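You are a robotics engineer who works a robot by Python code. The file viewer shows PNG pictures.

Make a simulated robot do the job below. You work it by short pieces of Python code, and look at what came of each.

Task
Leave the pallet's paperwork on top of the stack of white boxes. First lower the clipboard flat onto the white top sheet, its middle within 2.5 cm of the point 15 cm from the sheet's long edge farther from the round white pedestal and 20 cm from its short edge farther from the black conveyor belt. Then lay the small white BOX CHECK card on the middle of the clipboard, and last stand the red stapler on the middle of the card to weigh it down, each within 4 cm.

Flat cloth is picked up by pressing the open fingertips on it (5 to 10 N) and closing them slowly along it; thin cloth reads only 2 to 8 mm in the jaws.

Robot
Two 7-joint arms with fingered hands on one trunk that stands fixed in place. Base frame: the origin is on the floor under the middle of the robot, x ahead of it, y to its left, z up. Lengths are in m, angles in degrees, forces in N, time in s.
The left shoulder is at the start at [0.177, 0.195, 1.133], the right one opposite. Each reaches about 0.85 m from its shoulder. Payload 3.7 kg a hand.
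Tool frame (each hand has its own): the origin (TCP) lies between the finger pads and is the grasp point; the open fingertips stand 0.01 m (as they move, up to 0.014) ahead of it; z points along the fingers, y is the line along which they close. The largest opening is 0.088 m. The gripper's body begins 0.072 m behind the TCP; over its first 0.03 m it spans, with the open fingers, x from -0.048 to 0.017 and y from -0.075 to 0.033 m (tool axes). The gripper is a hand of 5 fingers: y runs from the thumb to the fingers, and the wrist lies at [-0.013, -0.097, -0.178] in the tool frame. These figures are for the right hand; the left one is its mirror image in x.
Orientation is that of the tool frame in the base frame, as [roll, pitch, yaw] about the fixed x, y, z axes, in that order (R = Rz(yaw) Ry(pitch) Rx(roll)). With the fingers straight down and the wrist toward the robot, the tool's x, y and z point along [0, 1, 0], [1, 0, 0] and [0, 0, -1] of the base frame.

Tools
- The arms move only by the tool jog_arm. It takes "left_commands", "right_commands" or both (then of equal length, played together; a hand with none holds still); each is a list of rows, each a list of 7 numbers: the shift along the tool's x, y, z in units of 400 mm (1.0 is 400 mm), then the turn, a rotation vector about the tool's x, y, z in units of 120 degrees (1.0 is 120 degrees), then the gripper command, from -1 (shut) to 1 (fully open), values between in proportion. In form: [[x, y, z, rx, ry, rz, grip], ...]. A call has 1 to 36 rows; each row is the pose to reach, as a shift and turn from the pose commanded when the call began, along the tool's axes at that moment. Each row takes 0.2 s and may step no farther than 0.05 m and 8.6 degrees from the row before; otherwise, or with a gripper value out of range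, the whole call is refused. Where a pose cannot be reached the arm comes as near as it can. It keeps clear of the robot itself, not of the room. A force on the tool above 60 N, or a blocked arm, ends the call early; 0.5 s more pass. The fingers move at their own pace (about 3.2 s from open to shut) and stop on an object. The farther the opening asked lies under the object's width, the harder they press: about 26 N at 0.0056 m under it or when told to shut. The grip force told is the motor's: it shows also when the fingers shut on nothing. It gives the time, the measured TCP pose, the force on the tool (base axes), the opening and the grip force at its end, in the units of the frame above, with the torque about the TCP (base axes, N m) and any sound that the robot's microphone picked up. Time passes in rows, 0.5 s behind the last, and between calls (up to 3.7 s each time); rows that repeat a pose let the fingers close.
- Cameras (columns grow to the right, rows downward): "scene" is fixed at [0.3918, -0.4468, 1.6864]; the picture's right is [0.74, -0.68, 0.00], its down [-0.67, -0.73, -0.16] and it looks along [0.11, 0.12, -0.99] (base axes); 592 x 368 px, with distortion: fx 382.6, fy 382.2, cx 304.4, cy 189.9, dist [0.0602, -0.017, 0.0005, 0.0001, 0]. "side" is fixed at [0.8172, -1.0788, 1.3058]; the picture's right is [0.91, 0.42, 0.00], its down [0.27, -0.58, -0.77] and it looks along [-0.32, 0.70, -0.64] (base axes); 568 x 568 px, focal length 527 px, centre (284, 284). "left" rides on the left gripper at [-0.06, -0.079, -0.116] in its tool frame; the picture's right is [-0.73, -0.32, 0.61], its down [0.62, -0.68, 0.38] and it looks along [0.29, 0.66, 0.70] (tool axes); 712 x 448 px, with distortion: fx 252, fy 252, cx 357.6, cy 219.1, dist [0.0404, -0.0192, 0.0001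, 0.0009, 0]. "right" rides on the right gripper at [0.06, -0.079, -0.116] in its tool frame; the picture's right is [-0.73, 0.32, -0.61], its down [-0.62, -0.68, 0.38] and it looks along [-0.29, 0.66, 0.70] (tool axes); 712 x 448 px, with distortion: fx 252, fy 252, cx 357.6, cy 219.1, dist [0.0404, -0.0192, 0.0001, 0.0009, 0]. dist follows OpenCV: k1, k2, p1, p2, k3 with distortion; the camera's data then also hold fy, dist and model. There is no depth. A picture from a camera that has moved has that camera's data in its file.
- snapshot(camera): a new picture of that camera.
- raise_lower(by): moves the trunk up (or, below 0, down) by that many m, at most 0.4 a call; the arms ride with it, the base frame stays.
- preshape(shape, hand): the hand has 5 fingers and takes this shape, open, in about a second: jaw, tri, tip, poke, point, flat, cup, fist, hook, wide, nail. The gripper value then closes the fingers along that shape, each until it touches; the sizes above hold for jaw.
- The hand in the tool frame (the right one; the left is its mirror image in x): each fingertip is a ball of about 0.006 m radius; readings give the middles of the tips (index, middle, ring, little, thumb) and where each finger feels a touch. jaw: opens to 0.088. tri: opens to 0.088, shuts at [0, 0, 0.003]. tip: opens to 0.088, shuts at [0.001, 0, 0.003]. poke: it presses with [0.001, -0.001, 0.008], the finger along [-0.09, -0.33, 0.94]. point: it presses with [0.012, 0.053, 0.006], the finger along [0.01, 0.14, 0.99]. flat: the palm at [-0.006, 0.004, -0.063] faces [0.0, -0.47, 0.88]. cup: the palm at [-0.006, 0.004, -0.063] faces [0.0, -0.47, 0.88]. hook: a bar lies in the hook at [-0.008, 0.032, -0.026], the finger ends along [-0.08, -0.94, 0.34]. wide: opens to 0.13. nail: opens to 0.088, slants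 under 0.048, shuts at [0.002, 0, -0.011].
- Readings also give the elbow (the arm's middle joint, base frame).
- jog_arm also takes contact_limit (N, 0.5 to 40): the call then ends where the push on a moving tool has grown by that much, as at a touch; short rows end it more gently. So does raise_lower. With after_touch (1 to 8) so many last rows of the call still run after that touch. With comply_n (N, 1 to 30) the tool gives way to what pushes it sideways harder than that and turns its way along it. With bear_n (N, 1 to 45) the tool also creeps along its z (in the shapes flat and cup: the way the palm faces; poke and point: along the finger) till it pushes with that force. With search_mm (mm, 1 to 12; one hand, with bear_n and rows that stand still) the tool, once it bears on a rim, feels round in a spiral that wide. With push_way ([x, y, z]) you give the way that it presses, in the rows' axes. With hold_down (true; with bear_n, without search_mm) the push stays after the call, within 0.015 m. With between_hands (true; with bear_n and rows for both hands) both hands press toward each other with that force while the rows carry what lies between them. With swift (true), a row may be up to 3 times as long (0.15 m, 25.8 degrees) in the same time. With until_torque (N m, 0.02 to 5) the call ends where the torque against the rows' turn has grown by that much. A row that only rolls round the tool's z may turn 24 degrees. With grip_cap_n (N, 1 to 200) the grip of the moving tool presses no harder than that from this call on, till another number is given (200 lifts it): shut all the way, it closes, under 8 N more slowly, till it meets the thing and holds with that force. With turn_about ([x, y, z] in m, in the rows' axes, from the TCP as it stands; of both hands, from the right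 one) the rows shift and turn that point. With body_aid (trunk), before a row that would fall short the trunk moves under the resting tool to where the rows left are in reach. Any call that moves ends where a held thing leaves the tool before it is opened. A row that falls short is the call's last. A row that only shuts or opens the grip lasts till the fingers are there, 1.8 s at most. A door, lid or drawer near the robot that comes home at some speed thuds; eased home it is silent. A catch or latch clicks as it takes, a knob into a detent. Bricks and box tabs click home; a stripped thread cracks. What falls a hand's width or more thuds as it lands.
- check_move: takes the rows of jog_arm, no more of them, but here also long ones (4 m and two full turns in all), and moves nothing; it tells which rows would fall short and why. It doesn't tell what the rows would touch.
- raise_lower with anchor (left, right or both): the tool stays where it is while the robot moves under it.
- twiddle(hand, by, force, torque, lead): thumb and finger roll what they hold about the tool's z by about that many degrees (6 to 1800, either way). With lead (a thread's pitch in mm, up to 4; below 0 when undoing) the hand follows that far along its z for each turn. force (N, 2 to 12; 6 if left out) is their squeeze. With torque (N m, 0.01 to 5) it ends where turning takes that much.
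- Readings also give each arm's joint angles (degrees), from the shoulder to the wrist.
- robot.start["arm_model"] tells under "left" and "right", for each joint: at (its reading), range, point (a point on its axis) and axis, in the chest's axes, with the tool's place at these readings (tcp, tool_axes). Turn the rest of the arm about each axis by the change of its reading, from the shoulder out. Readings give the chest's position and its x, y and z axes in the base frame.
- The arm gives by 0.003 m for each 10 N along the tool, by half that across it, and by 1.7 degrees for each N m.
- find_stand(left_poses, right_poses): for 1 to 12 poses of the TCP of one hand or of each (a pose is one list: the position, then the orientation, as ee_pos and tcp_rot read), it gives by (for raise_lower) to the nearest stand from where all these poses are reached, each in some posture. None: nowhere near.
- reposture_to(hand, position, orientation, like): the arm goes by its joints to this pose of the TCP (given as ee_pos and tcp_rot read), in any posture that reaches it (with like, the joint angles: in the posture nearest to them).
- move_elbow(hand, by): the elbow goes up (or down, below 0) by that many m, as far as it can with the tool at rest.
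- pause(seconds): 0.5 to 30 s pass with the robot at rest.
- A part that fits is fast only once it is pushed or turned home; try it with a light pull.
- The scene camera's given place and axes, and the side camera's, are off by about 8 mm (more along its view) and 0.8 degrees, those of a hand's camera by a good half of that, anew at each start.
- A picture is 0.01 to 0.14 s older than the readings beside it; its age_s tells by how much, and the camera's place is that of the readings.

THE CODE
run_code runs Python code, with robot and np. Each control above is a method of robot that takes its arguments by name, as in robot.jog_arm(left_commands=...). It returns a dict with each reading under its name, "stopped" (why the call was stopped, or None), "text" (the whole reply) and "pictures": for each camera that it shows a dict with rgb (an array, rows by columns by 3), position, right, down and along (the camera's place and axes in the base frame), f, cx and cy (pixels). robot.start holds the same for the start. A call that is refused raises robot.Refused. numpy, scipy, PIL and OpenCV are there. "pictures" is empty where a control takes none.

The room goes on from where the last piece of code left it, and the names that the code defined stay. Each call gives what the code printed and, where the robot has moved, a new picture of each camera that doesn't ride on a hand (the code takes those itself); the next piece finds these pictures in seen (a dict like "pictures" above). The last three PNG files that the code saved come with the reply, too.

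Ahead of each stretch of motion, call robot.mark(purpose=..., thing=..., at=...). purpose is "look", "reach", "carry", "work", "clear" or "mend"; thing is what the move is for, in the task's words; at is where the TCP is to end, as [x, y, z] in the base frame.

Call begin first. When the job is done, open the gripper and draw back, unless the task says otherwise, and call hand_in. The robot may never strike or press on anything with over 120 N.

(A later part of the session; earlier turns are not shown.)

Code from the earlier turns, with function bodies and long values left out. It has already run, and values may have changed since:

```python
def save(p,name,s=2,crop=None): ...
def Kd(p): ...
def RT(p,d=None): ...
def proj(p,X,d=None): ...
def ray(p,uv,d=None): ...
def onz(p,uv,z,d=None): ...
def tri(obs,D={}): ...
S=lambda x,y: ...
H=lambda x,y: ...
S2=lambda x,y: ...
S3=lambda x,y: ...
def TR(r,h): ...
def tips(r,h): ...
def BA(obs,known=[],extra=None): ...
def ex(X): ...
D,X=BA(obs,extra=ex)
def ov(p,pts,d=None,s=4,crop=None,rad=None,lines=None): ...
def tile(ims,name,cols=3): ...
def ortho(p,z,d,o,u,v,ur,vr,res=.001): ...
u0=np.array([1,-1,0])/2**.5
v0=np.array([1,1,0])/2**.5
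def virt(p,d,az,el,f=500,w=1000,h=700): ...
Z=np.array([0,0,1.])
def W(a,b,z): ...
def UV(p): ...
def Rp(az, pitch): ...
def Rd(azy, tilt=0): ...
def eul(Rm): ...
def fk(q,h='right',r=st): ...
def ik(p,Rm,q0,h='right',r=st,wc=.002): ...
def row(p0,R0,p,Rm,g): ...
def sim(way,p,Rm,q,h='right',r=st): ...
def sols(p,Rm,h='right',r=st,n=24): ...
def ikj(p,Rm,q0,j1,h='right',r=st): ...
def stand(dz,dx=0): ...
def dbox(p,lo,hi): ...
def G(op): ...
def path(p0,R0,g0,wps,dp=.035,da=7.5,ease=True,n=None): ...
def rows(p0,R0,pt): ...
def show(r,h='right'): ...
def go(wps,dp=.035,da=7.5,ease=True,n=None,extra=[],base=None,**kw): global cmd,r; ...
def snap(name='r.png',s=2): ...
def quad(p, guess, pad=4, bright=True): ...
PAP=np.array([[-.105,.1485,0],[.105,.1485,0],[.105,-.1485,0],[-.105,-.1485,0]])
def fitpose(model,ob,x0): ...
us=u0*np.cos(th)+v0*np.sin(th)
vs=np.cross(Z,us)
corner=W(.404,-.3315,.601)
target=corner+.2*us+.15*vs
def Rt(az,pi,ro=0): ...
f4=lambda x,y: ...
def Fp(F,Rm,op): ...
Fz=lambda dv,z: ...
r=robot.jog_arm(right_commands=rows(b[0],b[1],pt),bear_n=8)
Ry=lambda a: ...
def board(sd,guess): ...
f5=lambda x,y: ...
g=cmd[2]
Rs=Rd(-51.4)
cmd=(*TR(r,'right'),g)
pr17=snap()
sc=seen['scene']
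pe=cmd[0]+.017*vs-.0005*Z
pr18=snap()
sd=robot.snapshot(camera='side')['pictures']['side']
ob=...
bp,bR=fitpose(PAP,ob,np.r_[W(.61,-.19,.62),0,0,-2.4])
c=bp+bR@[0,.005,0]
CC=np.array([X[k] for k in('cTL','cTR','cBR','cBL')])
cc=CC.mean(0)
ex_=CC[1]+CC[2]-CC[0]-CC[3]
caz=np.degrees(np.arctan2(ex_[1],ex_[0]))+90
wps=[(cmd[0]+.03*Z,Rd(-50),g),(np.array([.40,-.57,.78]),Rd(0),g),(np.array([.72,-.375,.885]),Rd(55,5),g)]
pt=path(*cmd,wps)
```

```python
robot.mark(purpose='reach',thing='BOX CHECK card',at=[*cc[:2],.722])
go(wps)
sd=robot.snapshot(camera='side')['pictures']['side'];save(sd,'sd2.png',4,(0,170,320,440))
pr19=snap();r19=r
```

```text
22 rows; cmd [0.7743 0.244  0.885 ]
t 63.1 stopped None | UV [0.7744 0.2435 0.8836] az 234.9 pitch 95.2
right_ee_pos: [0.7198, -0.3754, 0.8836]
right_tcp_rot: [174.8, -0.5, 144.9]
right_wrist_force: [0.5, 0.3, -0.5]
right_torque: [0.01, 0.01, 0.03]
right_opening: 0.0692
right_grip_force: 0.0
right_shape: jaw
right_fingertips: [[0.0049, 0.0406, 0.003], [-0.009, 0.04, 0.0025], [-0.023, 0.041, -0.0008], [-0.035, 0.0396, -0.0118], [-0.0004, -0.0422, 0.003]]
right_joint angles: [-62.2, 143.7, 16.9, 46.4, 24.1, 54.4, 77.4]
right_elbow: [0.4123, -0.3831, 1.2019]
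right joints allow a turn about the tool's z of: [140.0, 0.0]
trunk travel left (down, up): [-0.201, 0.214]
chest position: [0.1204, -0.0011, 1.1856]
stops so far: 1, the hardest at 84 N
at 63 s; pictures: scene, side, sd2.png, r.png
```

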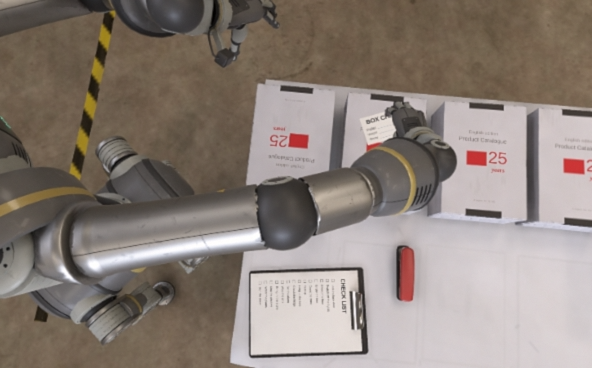

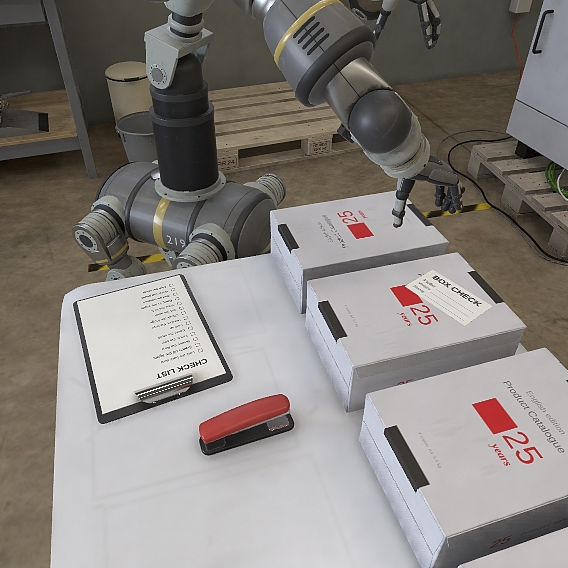

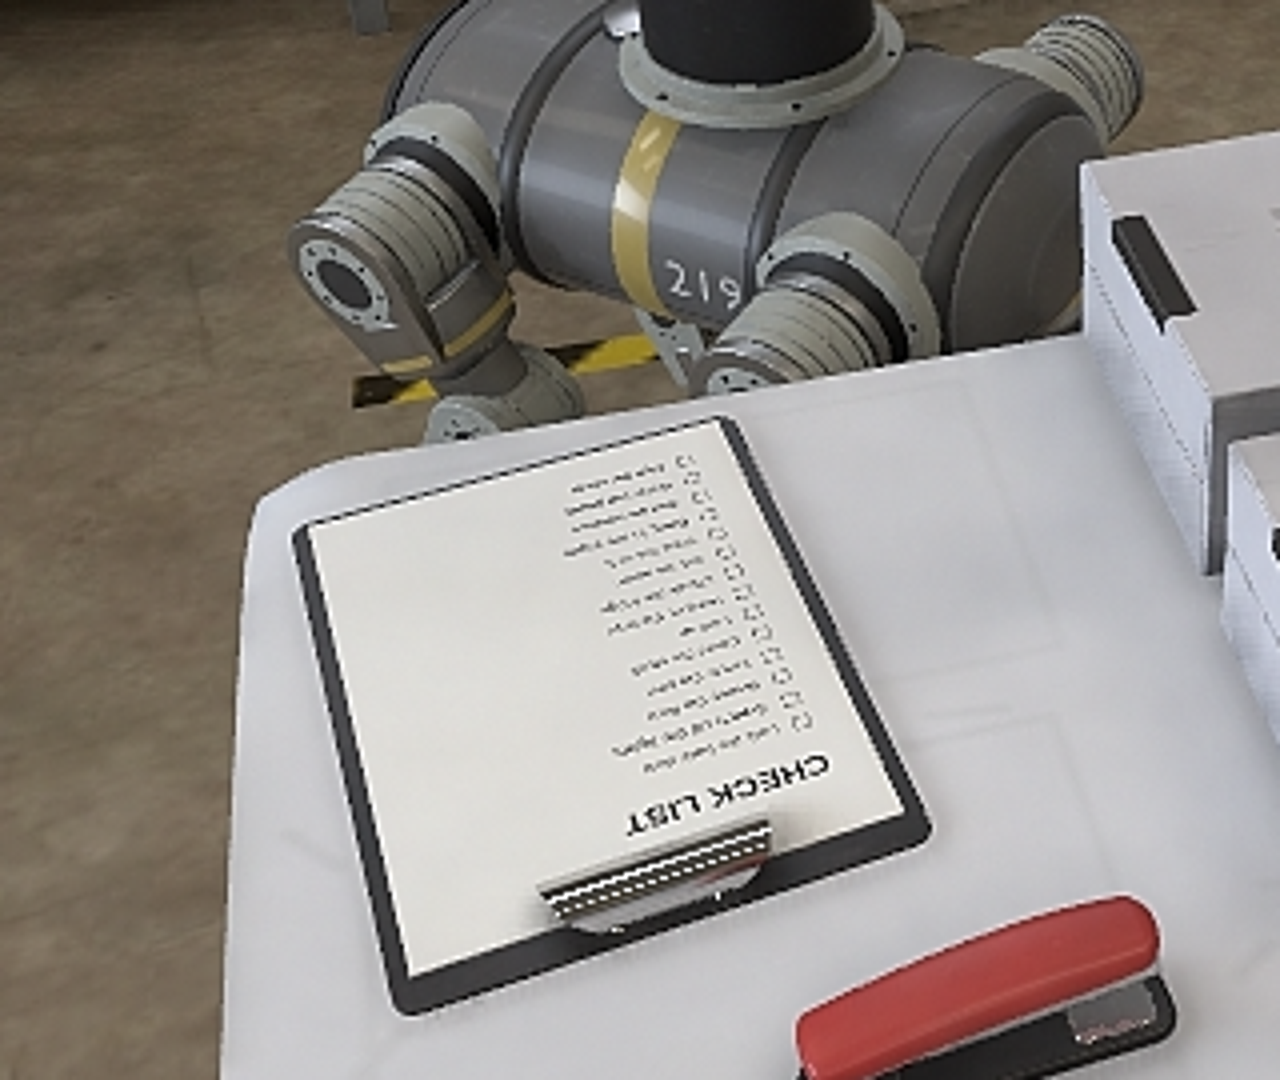

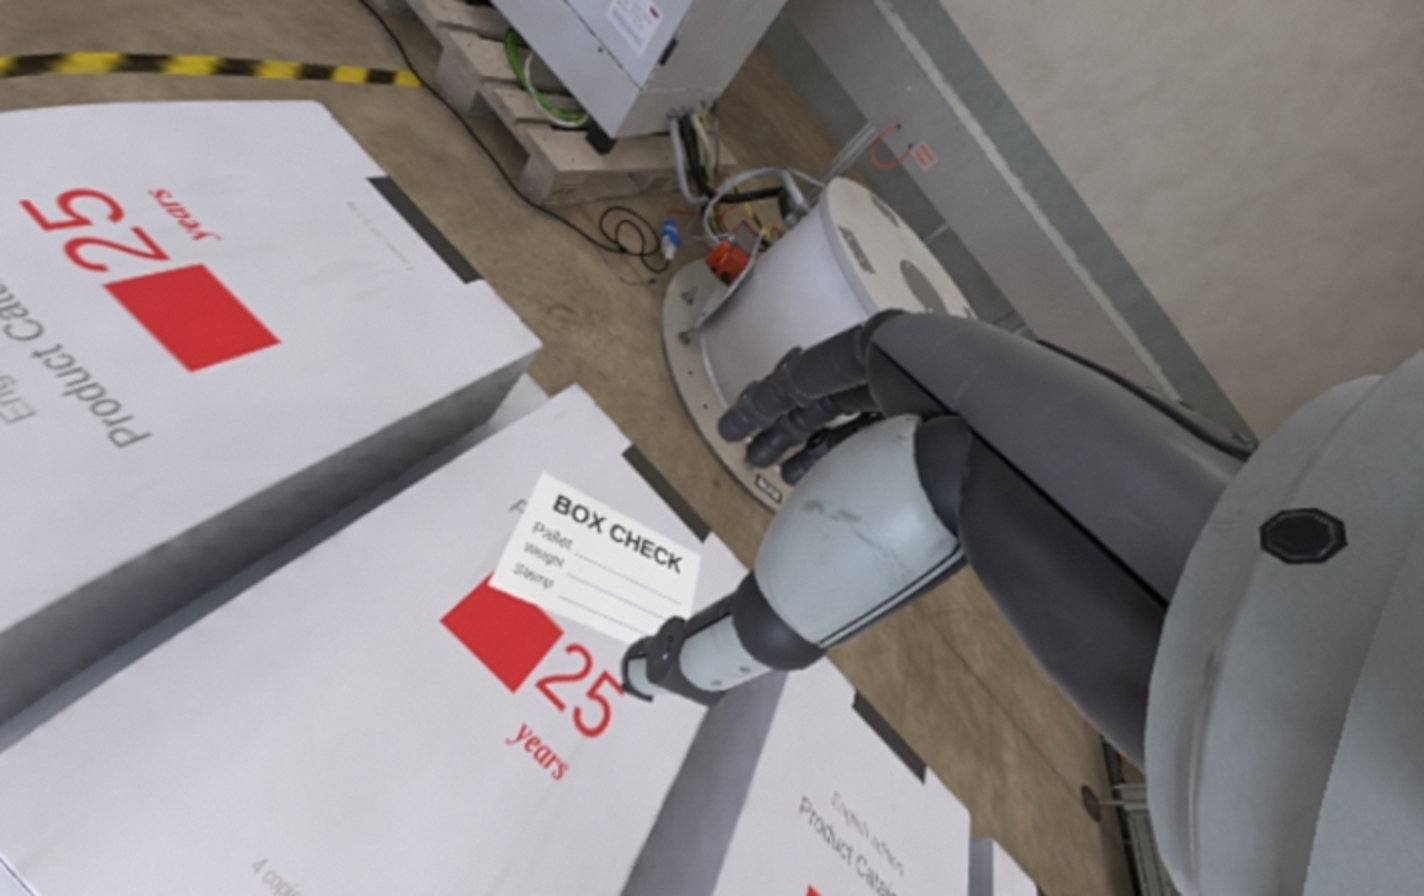

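```python
c,qs=board(sd,[f5(905,812),f5(409,977),f5(308,528),f5(717,421)])
print([UV(onz(pr19,H(*q),.7105,D['right'])) for q in[(543,472),(700,556),(491,585)]],[UV(a) for a in CC])
r=robot.raise_lower(by=-0.12);show(r);cmd=(*TR(r,'right'),g);print(r['left_ee_pos'])
pr20=snap();r20=r
pl2=robot.snapshot(camera='left')['pictures']['left'];save(pl2,'l.png')
```

```text
sides [np.float64(0.2971), np.float64(0.2106), np.float64(0.298), np.float64(0.2105)] off -0.0082 0.0078 az -40.7
[array([0.7251, 0.3339, 0.7105]), array([0.8461, 0.3749, 0.7105]), array([0.7509, 0.262 , 0.7105])] [array([0.7241, 0.3336, 0.7112]), array([0.8442, 0.3742, 0.7107]), array([0.8681, 0.302 , 0.7105]), array([0.7475, 0.2631, 0.7112])]
t 65.1 stopped None | UV [0.7751 0.2423 0.7676] az 234.9 pitch 95.1
right_ee_pos: [0.7194, -0.3767, 0.7676]
right_tcp_rot: [174.9, -0.1, 144.9]
right_wrist_force: [0.1, 0.0, 0.4]
right_torque: [0.01, 0.0, 0.02]
right_opening: 0.0692
right_grip_force: 0.1
right_shape: jaw
right_fingertips: [[0.0049, 0.0406, 0.003], [-0.009, 0.04, 0.0025], [-0.023, 0.041, -0.0008], [-0.035, 0.0396, -0.0118], [-0.0004, -0.0422, 0.003]]
right_joint angles: [-18.1, 129.8, 9.0, 81.2, 15.9, 38.0, 71.9]
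right_elbow: [0.4379, -0.451, 1.1396]
trunk travel left (down, up): [-0.081, 0.334]
chest position: [0.2218, 0.0004, 1.0649]
stops so far: 1, the hardest at 84 N
[0.5881, -0.0945, 0.9267]
at 65 s; pictures: scene, side, r.png, l.png
```

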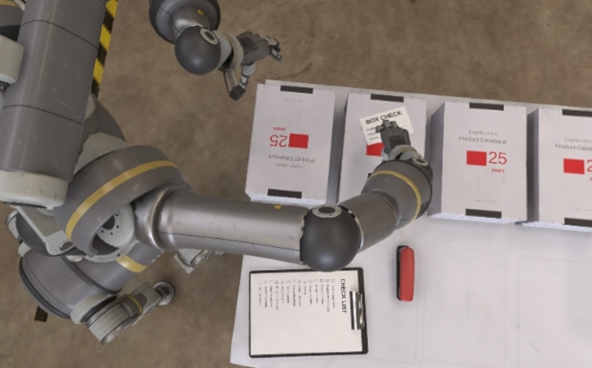

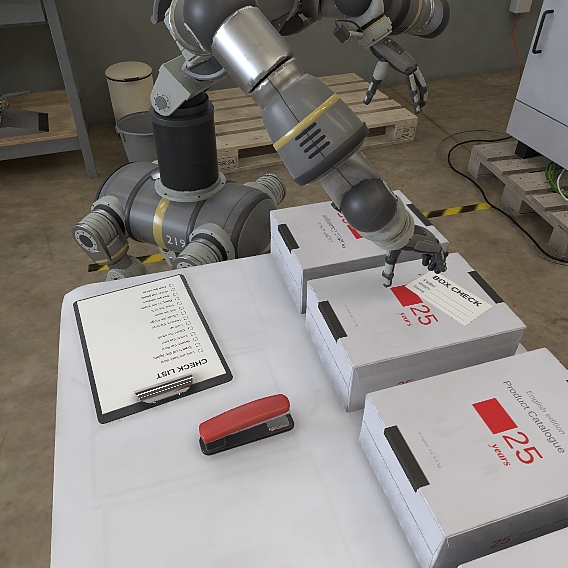

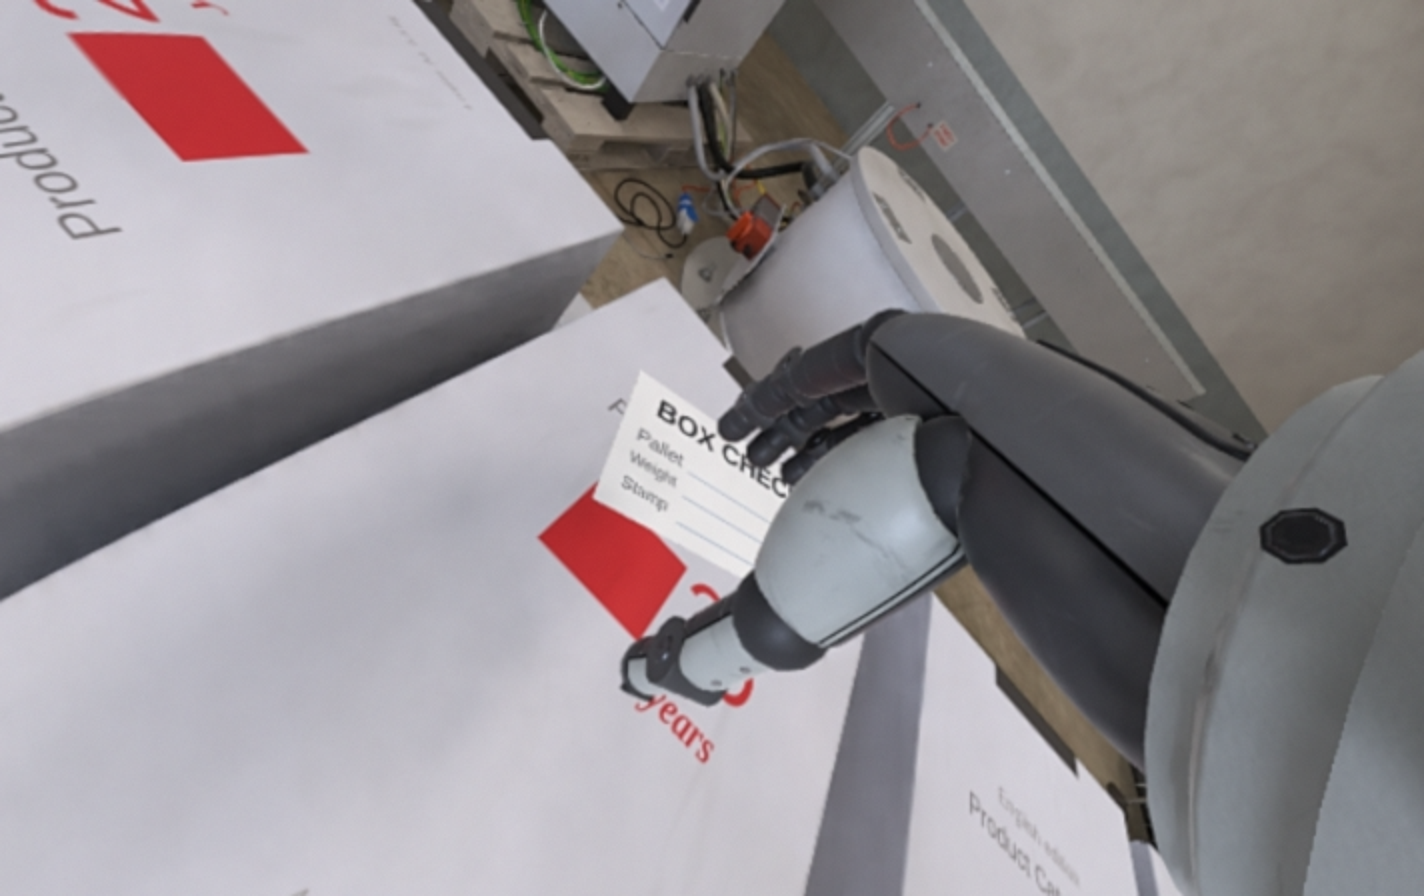

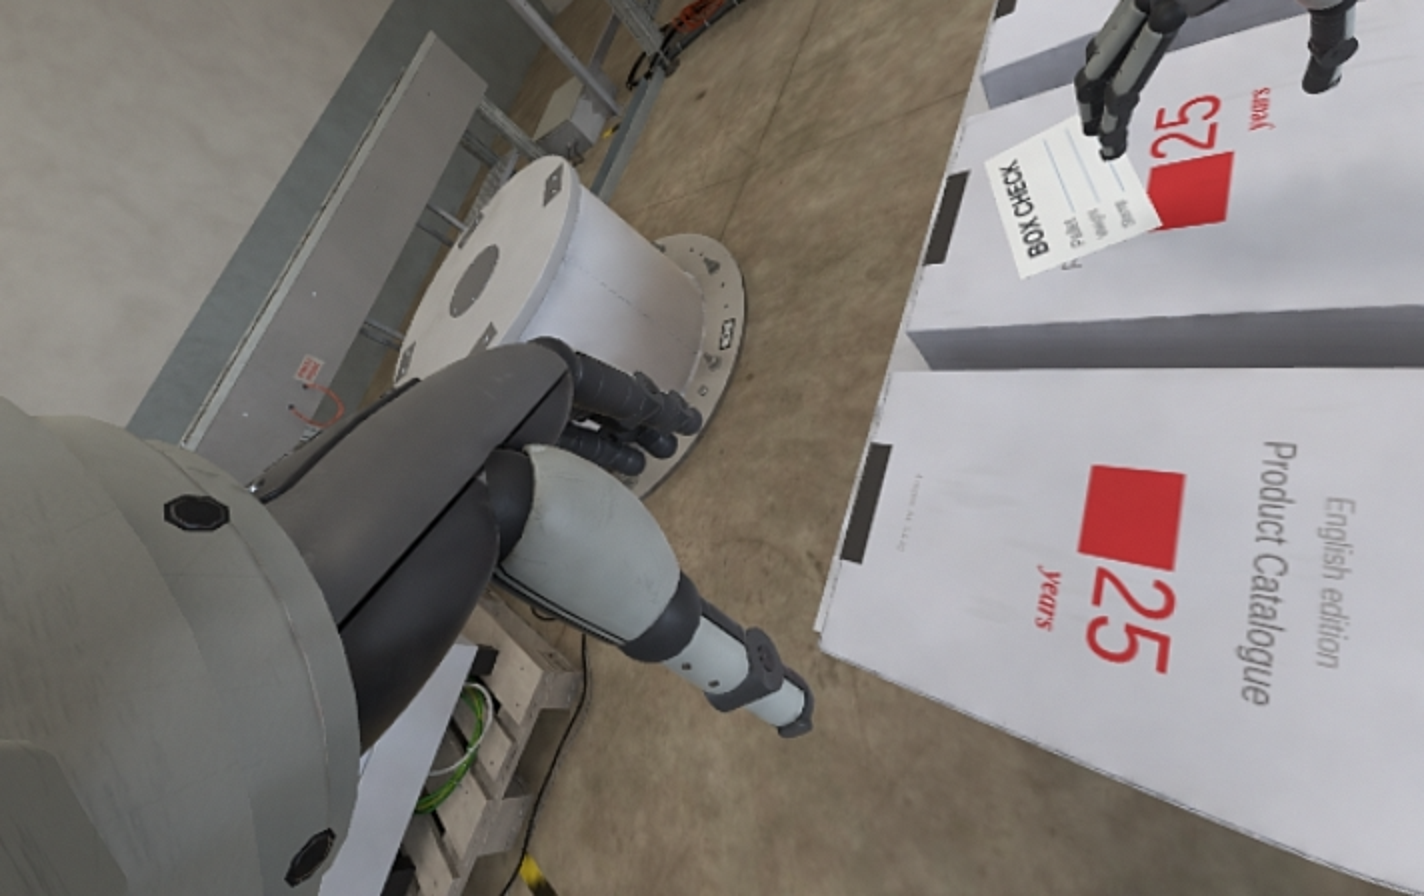

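```python
robot.mark(purpose='reach',thing='BOX CHECK card',at=W(.78,.22,.71).tolist())
r=robot.preshape(shape='flat',hand='right');show(r);print([UV(t) for t in tips(r,'right')])
pr21=snap()
pl2=robot.snapshot(camera='left')['pictures']['left'];save(pl2,'l.png',4,(420,0,712,220))
print([UV(onz(pr20,H(*q),.7105,D['right'])) for q in[(641,371),(593,497)]])
```

```text
t 66.0 stopped None | UV [0.7741 0.2418 0.7641] az 234.8 pitch 95.1
right_ee_pos: [0.7184, -0.3764, 0.7641]
right_tcp_rot: [174.9, -0.4, 144.8]
right_wrist_force: [-0.7, 0.1, -0.6]
right_torque: [0.03, 0.0, 0.0]
right_opening: 0.0804
right_grip_force: 0.1
right_shape: flat
right_fingertips: [[0.0101, 0.0763, -0.0171], [-0.0082, 0.0858, -0.0137], [-0.0269, 0.0777, -0.0159], [-0.0445, 0.06, -0.026], [0.04, 0.0428, -0.0372]]
right_joint angles: [-18.3, 129.9, 9.1, 81.1, 16.0, 38.1, 71.9]
right_elbow: [0.4386, -0.4482, 1.1416]
trunk travel left (down, up): [-0.081, 0.334]
chest position: [0.2236, -0.0004, 1.0661]
stops so far: 1, the hardest at 84 N
[array([0.7517, 0.3135, 0.788 ]), array([0.768 , 0.3263, 0.7853]), array([0.7879, 0.3213, 0.7867]), array([0.8084, 0.3061, 0.795 ]), array([0.7283, 0.2738, 0.8052])]
[array([0.7238, 0.3345, 0.7105]), array([0.7484, 0.2625, 0.7105])]
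at 66 s; pictures: scene, side, r.png, l.png
```

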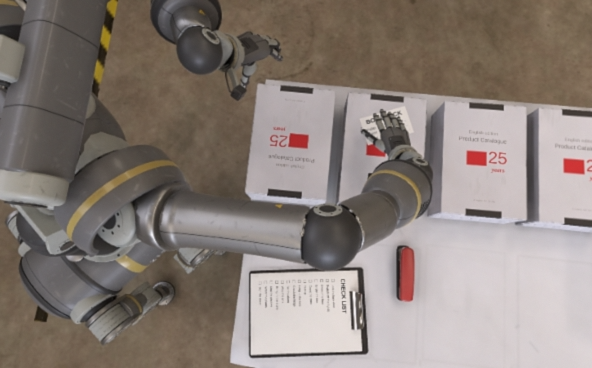

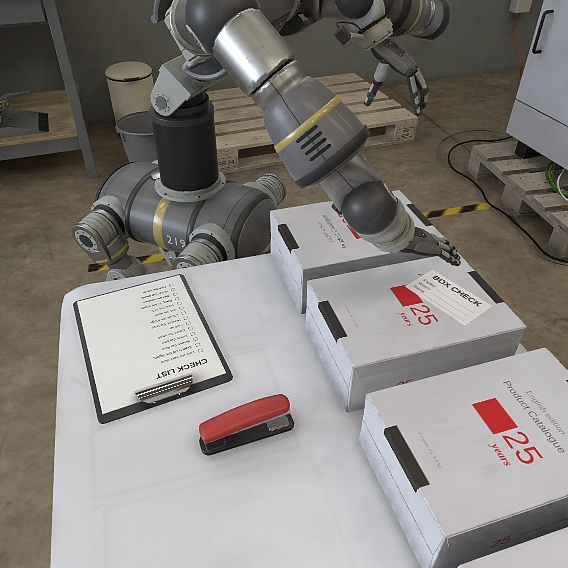

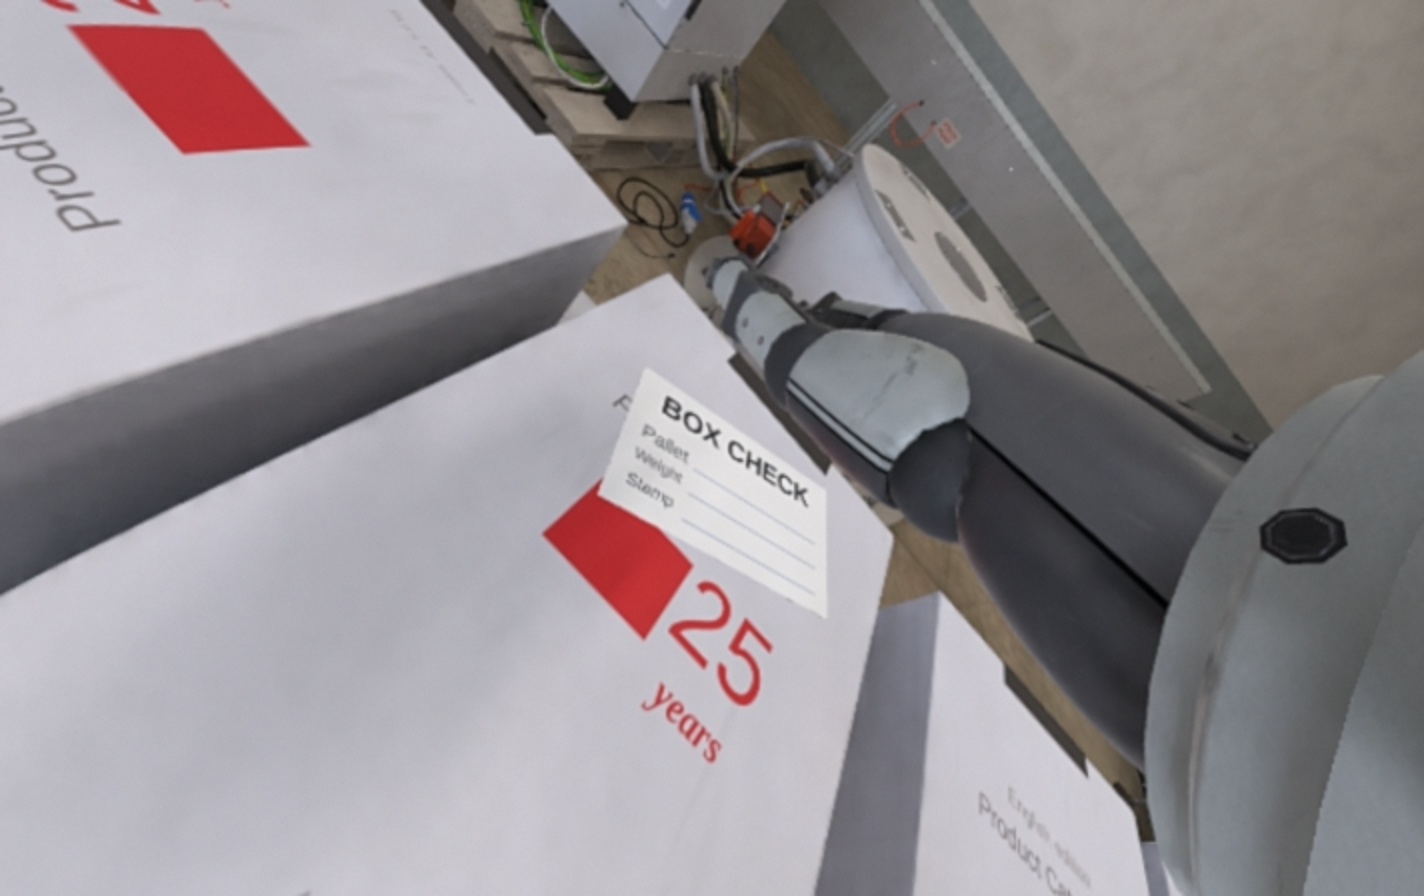

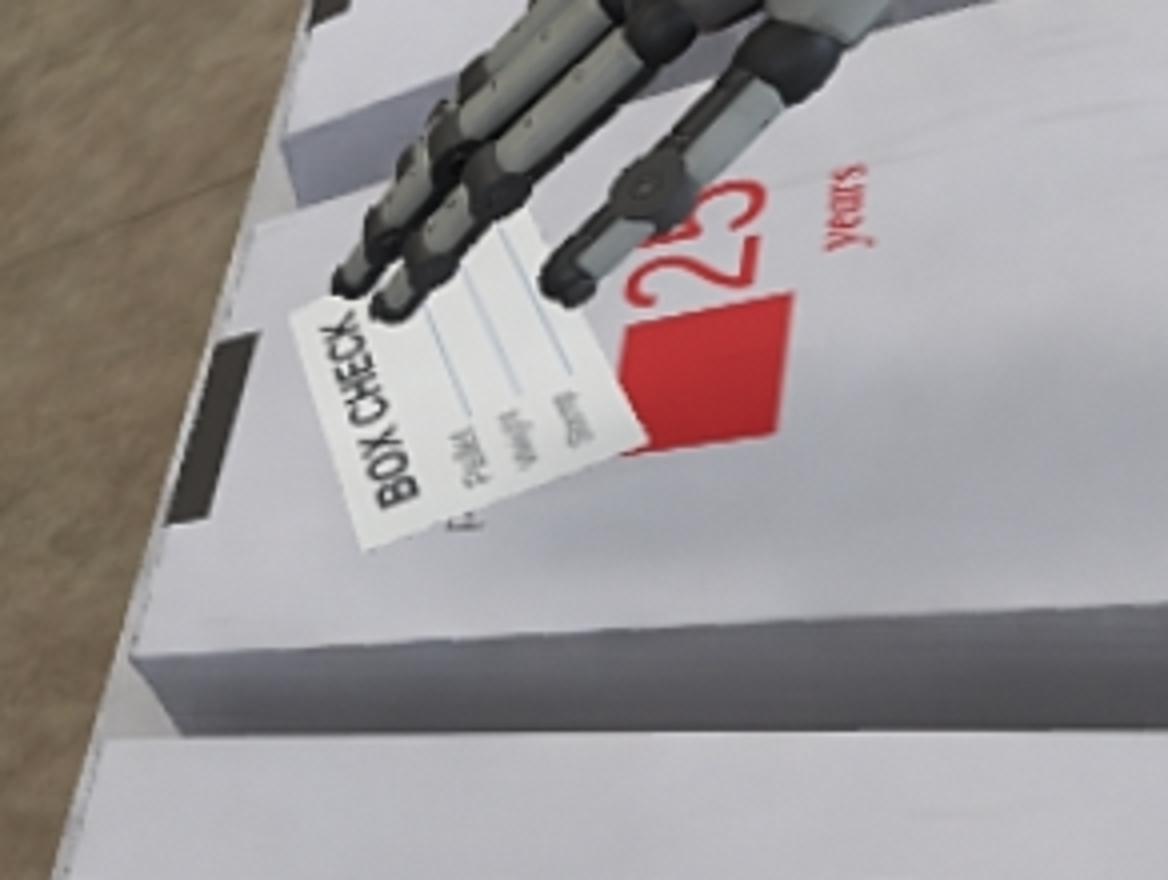

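```python
tile([ov(pr21,[],None,6,(285,175,425,320)),ortho(pr21,.7105,D['right'],[0,0],u0,v0,(.71,.88),(.235,.405),.0002)],'c.png',2)
cmd=(*TR(r,'right'),1.0)
ft=np.array([-.0082,.0858,-.0137])
Rf=Rd(50,10);Mc=np.r_[(cc+.008*vs)[:2],.7165]
e0=X['b2BL'];print('edge dist',(cc-e0)@vs,(cc-e0)@us)
L_=(cc-e0)@vs-.014
seq=[(Mc-Rf@ft,Rf,1),(Mc-L_*vs-Rf@ft,Rf,1),(W(.755,.06,.76),Rd(42,30),1),(W(.755,.08,.712),Rd(42,55),1),(W(.75,.07,.77),Rd(42,55),1),(W(.58,-.22,.7),Rd(25,50),1),(W(.57,-.22,.62),Rd(25,40),1)]
print(robot.check_move(right_commands=rows(cmd[0],cmd[1],seq))['text'])
```

```text
edge dist 0.21836330891070221 0.10890706536654528
every row is in reach
right fingertips at the last pose, as now bent (base frame): [[0.289, -0.532, 0.682], [0.305, -0.545, 0.685], [0.306, -0.564, 0.682], [0.295, -0.589, 0.678], [0.241, -0.521, 0.676]]
at 66 s; pictures: scene, side, c.png
```

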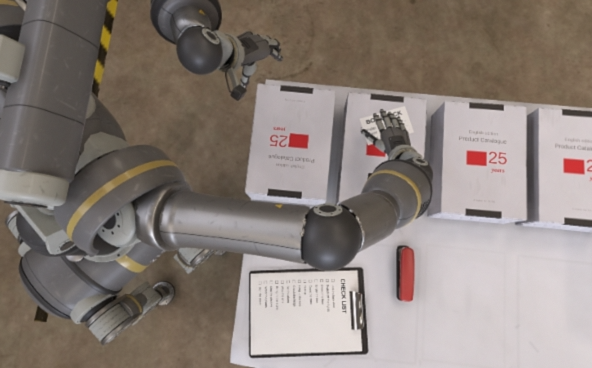

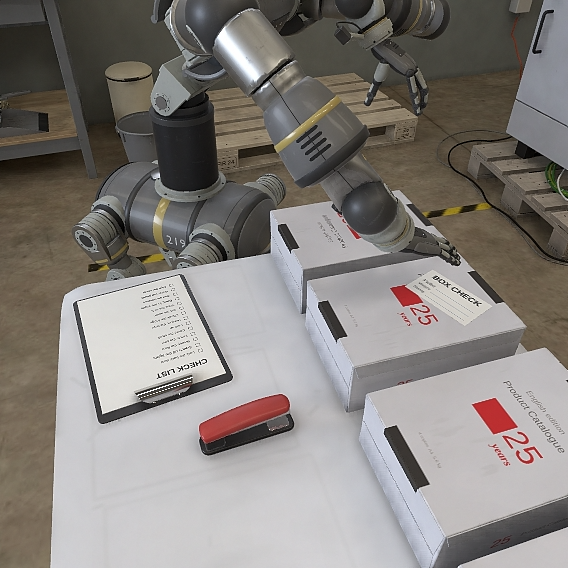

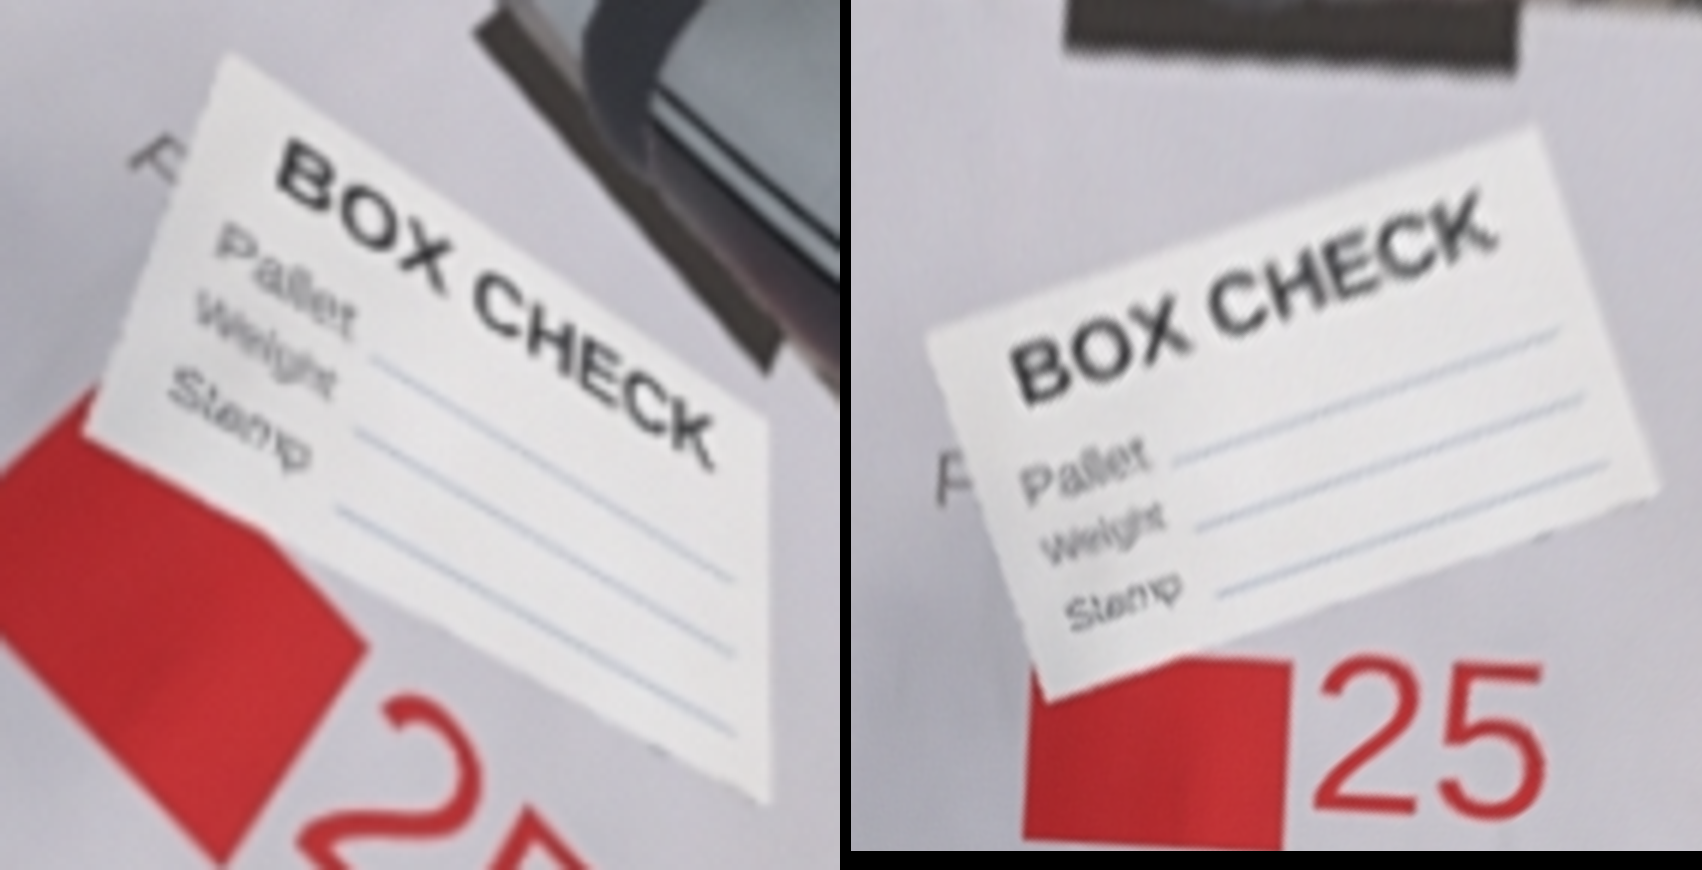

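```python
Rf=Rd(52,13);Mc=np.r_[(cc+.008*vs)[:2],.7225]
robot.mark(purpose='reach',thing='BOX CHECK card',at=(Mc-.006*Z-Rf@ft).tolist())
go([(Mc-Rf@ft,Rf,1)],dp=.02);print([UV(t) for t in tips(r,'right')])
go([(cmd[0]-.010*Z,Rf,1)],n=10,ease=False,contact_limit=2.5);print([UV(t) for t in tips(r,'right')])
pr22=snap()
pl2=robot.snapshot(camera='left')['pictures']['left'];save(pl2,'l.png',4,(420,0,712,220))
```

```text
6 rows; cmd [0.7981 0.2453 0.6899]
t 67.6 stopped None | UV [0.8007 0.2466 0.6901] az 232.5 pitch 103.0
right_ee_pos: [0.7405, -0.3918, 0.6901]
right_tcp_rot: [167.0, -0.1, 142.5]
right_wrist_force: [0.1, -0.4, 0.3]
right_torque: [-0.01, 0.01, 0.0]
right_opening: 0.0
right_grip_force: 0.0
right_shape: flat
right_fingertips: [[0.0096, 0.081, -0.0199], [-0.0089, 0.0894, -0.0159], [-0.0271, 0.0816, -0.0209], [-0.0449, 0.0607, -0.0274], [0.0341, 0.0481, -0.0397]]
right_joint angles: [-41.6, 126.8, 25.8, 66.2, 24.9, 42.7, 59.9]
right_elbow: [0.4526, -0.4553, 1.055]
right joints allow a turn about the tool's z of: [230.0, -60.0]
trunk travel left (down, up): [-0.081, 0.334]
chest position: [0.2237, -0.0004, 1.0661]
stops so far: 1, the hardest at 84 N
[array([0.7815, 0.3191, 0.7277]), array([0.7986, 0.3306, 0.7257]), array([0.8178, 0.3243, 0.7288]), array([0.8383, 0.305 , 0.7304]), array([0.762 , 0.2797, 0.7397])]
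10 rows; cmd [0.7981 0.2453 0.6799]
t 70.0 stopped None | UV [0.7994 0.2453 0.6798] az 232.5 pitch 103.0
right_ee_pos: [0.7387, -0.3918, 0.6798]
right_tcp_rot: [167.0, 0.0, 142.5]
right_wrist_force: [0.3, -0.7, 1.2]
right_torque: [0.03, -0.02, -0.02]
right_opening: 0.0
right_grip_force: 0.1
right_shape: flat
right_fingertips: [[0.0096, 0.081, -0.0199], [-0.0088, 0.0896, -0.0171], [-0.0271, 0.0816, -0.0209], [-0.0449, 0.0607, -0.0274], [0.0341, 0.0481, -0.0397]]
right_touch: [-, [-0.0083, 0.0886, -0.0125], -, -, -]
right_joint angles: [-43.8, 127.2, 26.9, 64.7, 25.7, 43.1, 58.9]
right_elbow: [0.4536, -0.453, 1.0497]
right joints allow a turn about the tool's z of: [230.0, -50.0]
trunk travel left (down, up): [-0.081, 0.334]
chest position: [0.2236, -0.0004, 1.0661]
stops so far: 1, the hardest at 84 N
[array([0.7801, 0.3179, 0.7174]), array([0.7972, 0.3292, 0.7166]), array([0.8165, 0.323 , 0.7185]), array([0.837 , 0.3037, 0.7202]), array([0.7606, 0.2785, 0.7293])]
at 70 s; pictures: scene, side, r.png, l.png
```

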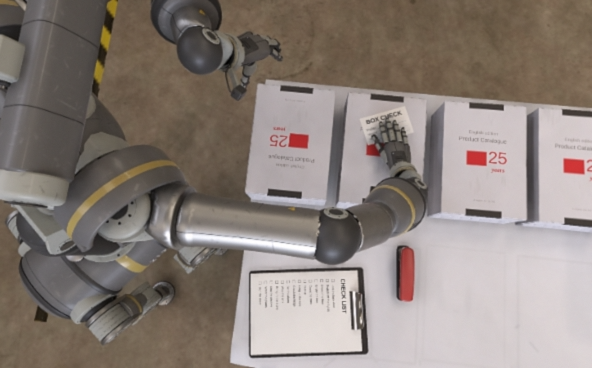

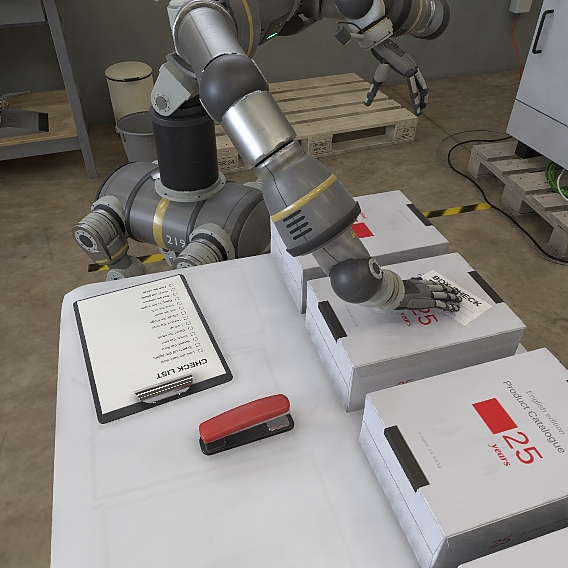

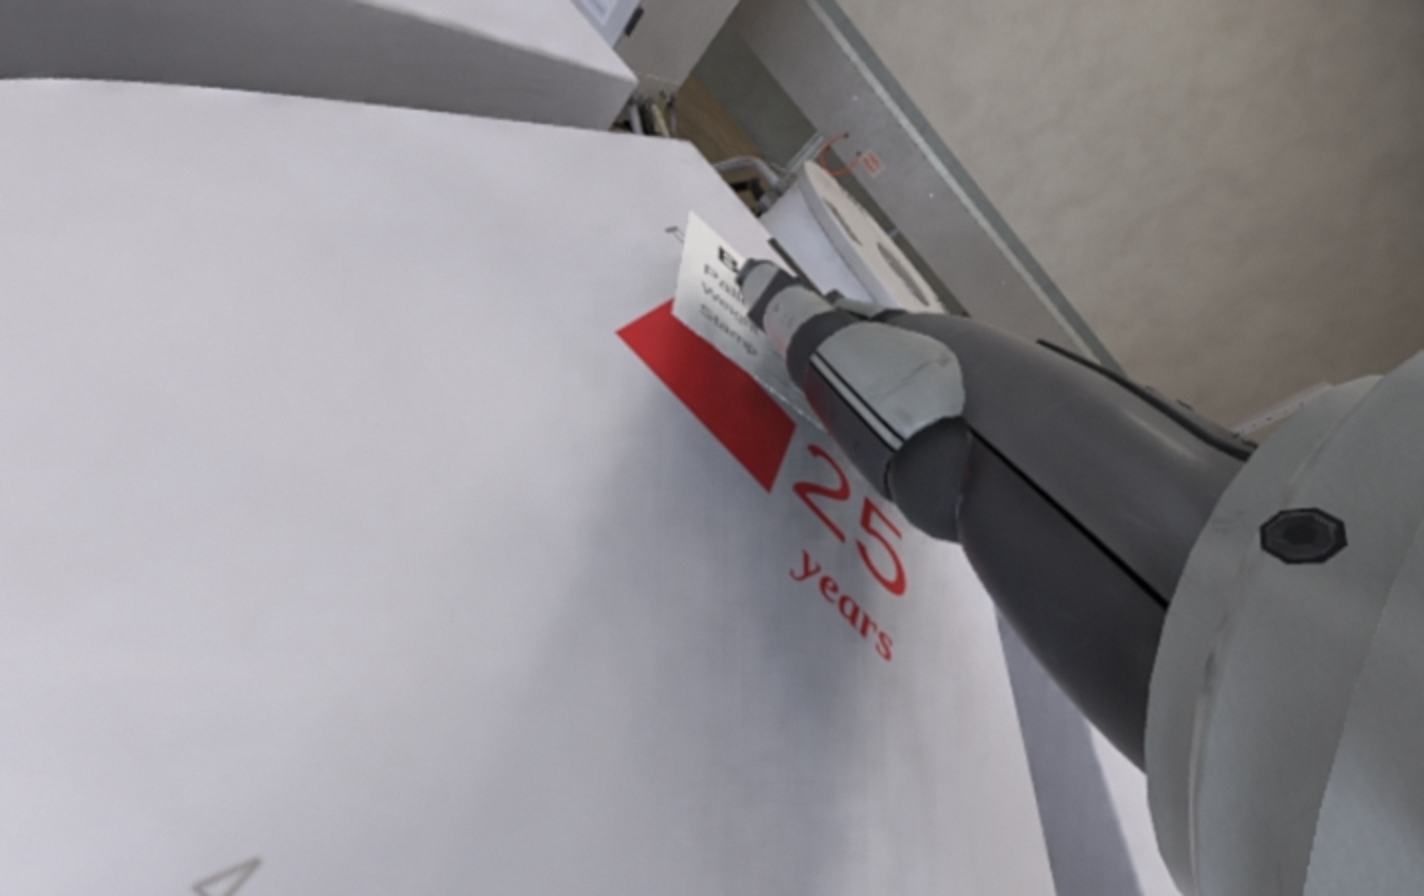

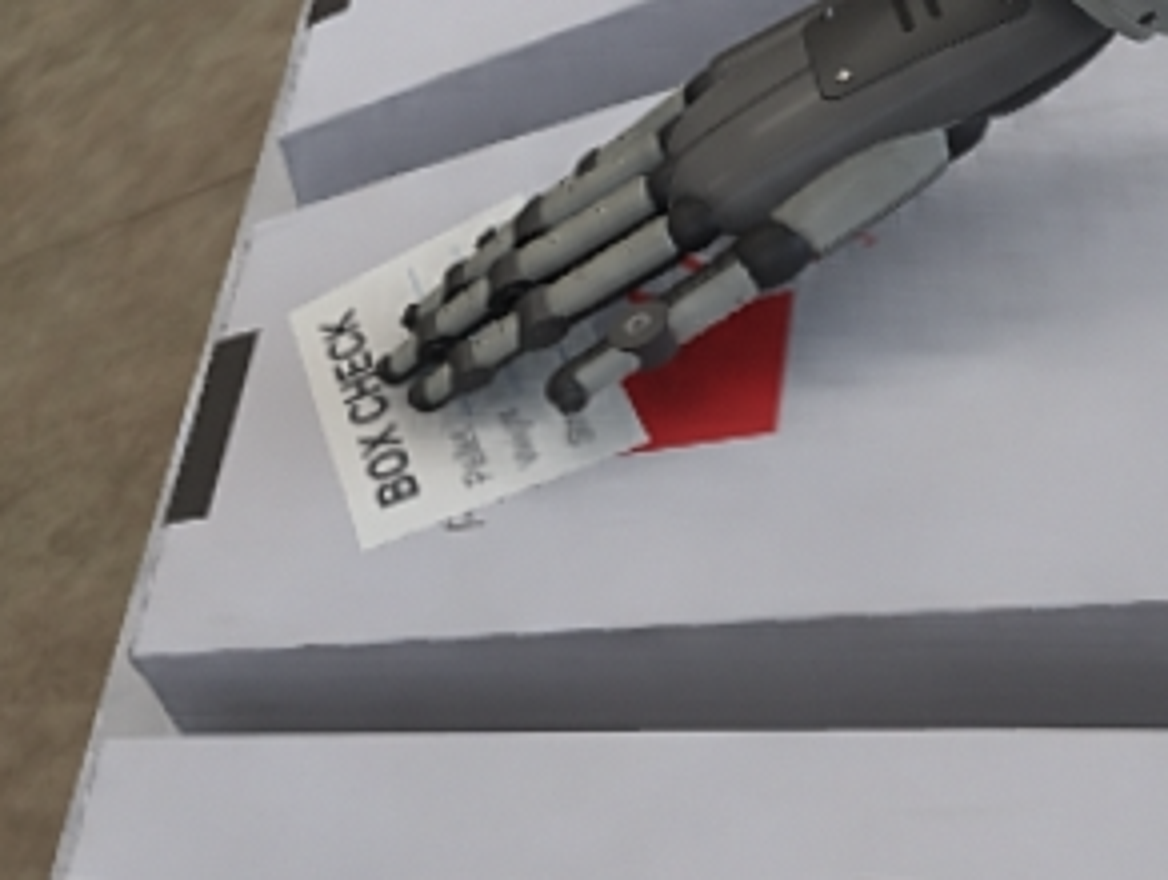

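```python
b=cmd
robot.mark(purpose='work',thing='BOX CHECK card',at=(b[0]-.204*vs).tolist())
go([(b[0]-.002*Z-.002*vs,Rf,1),(b[0]-.002*Z-.05*vs,Rf,1)],dp=.005,contact_limit=12);print([UV(t) for t in tips(r,'right')])
pr23=snap()
pl2=robot.snapshot(camera='left')['pictures']['left'];save(pl2,'l.png',4,(420,0,712,220))
```

```text
13 rows; cmd [0.7952 0.1954 0.6779]
t 72.9 stopped None | UV [0.7962 0.1977 0.6795] az 232.4 pitch 103.6
right_ee_pos: [0.7028, -0.4232, 0.6795]
right_tcp_rot: [166.4, 0.1, 142.4]
right_wrist_force: [0.5, 1.3, 3.5]
right_torque: [0.17, -0.22, -0.01]
right_opening: 0.0
right_grip_force: 0.0
right_shape: flat
right_fingertips: [[0.0114, 0.0806, -0.0208], [-0.0088, 0.0896, -0.0171], [-0.0271, 0.0816, -0.0209], [-0.0465, 0.0618, -0.0278], [0.0341, 0.0481, -0.0397]]
right_touch: [-, [-0.0085, 0.0885, -0.0134], -, -, -]
right_joint angles: [-42.1, 121.2, 25.1, 67.3, 23.9, 45.1, 55.8]
right_elbow: [0.4252, -0.4728, 1.0494]
right joints allow a turn about the tool's z of: [230.0, -360.0]
trunk travel left (down, up): [-0.081, 0.334]
chest position: [0.2234, -0.0002, 1.0662]
stops so far: 1, the hardest at 84 N
[array([0.7754, 0.2691, 0.7186]), array([0.7942, 0.2812, 0.7172]), array([0.8134, 0.275 , 0.719 ]), array([0.8353, 0.2568, 0.7211]), array([0.7575, 0.2304, 0.7293])]
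at 73 s; pictures: scene, side, r.png, l.png
```

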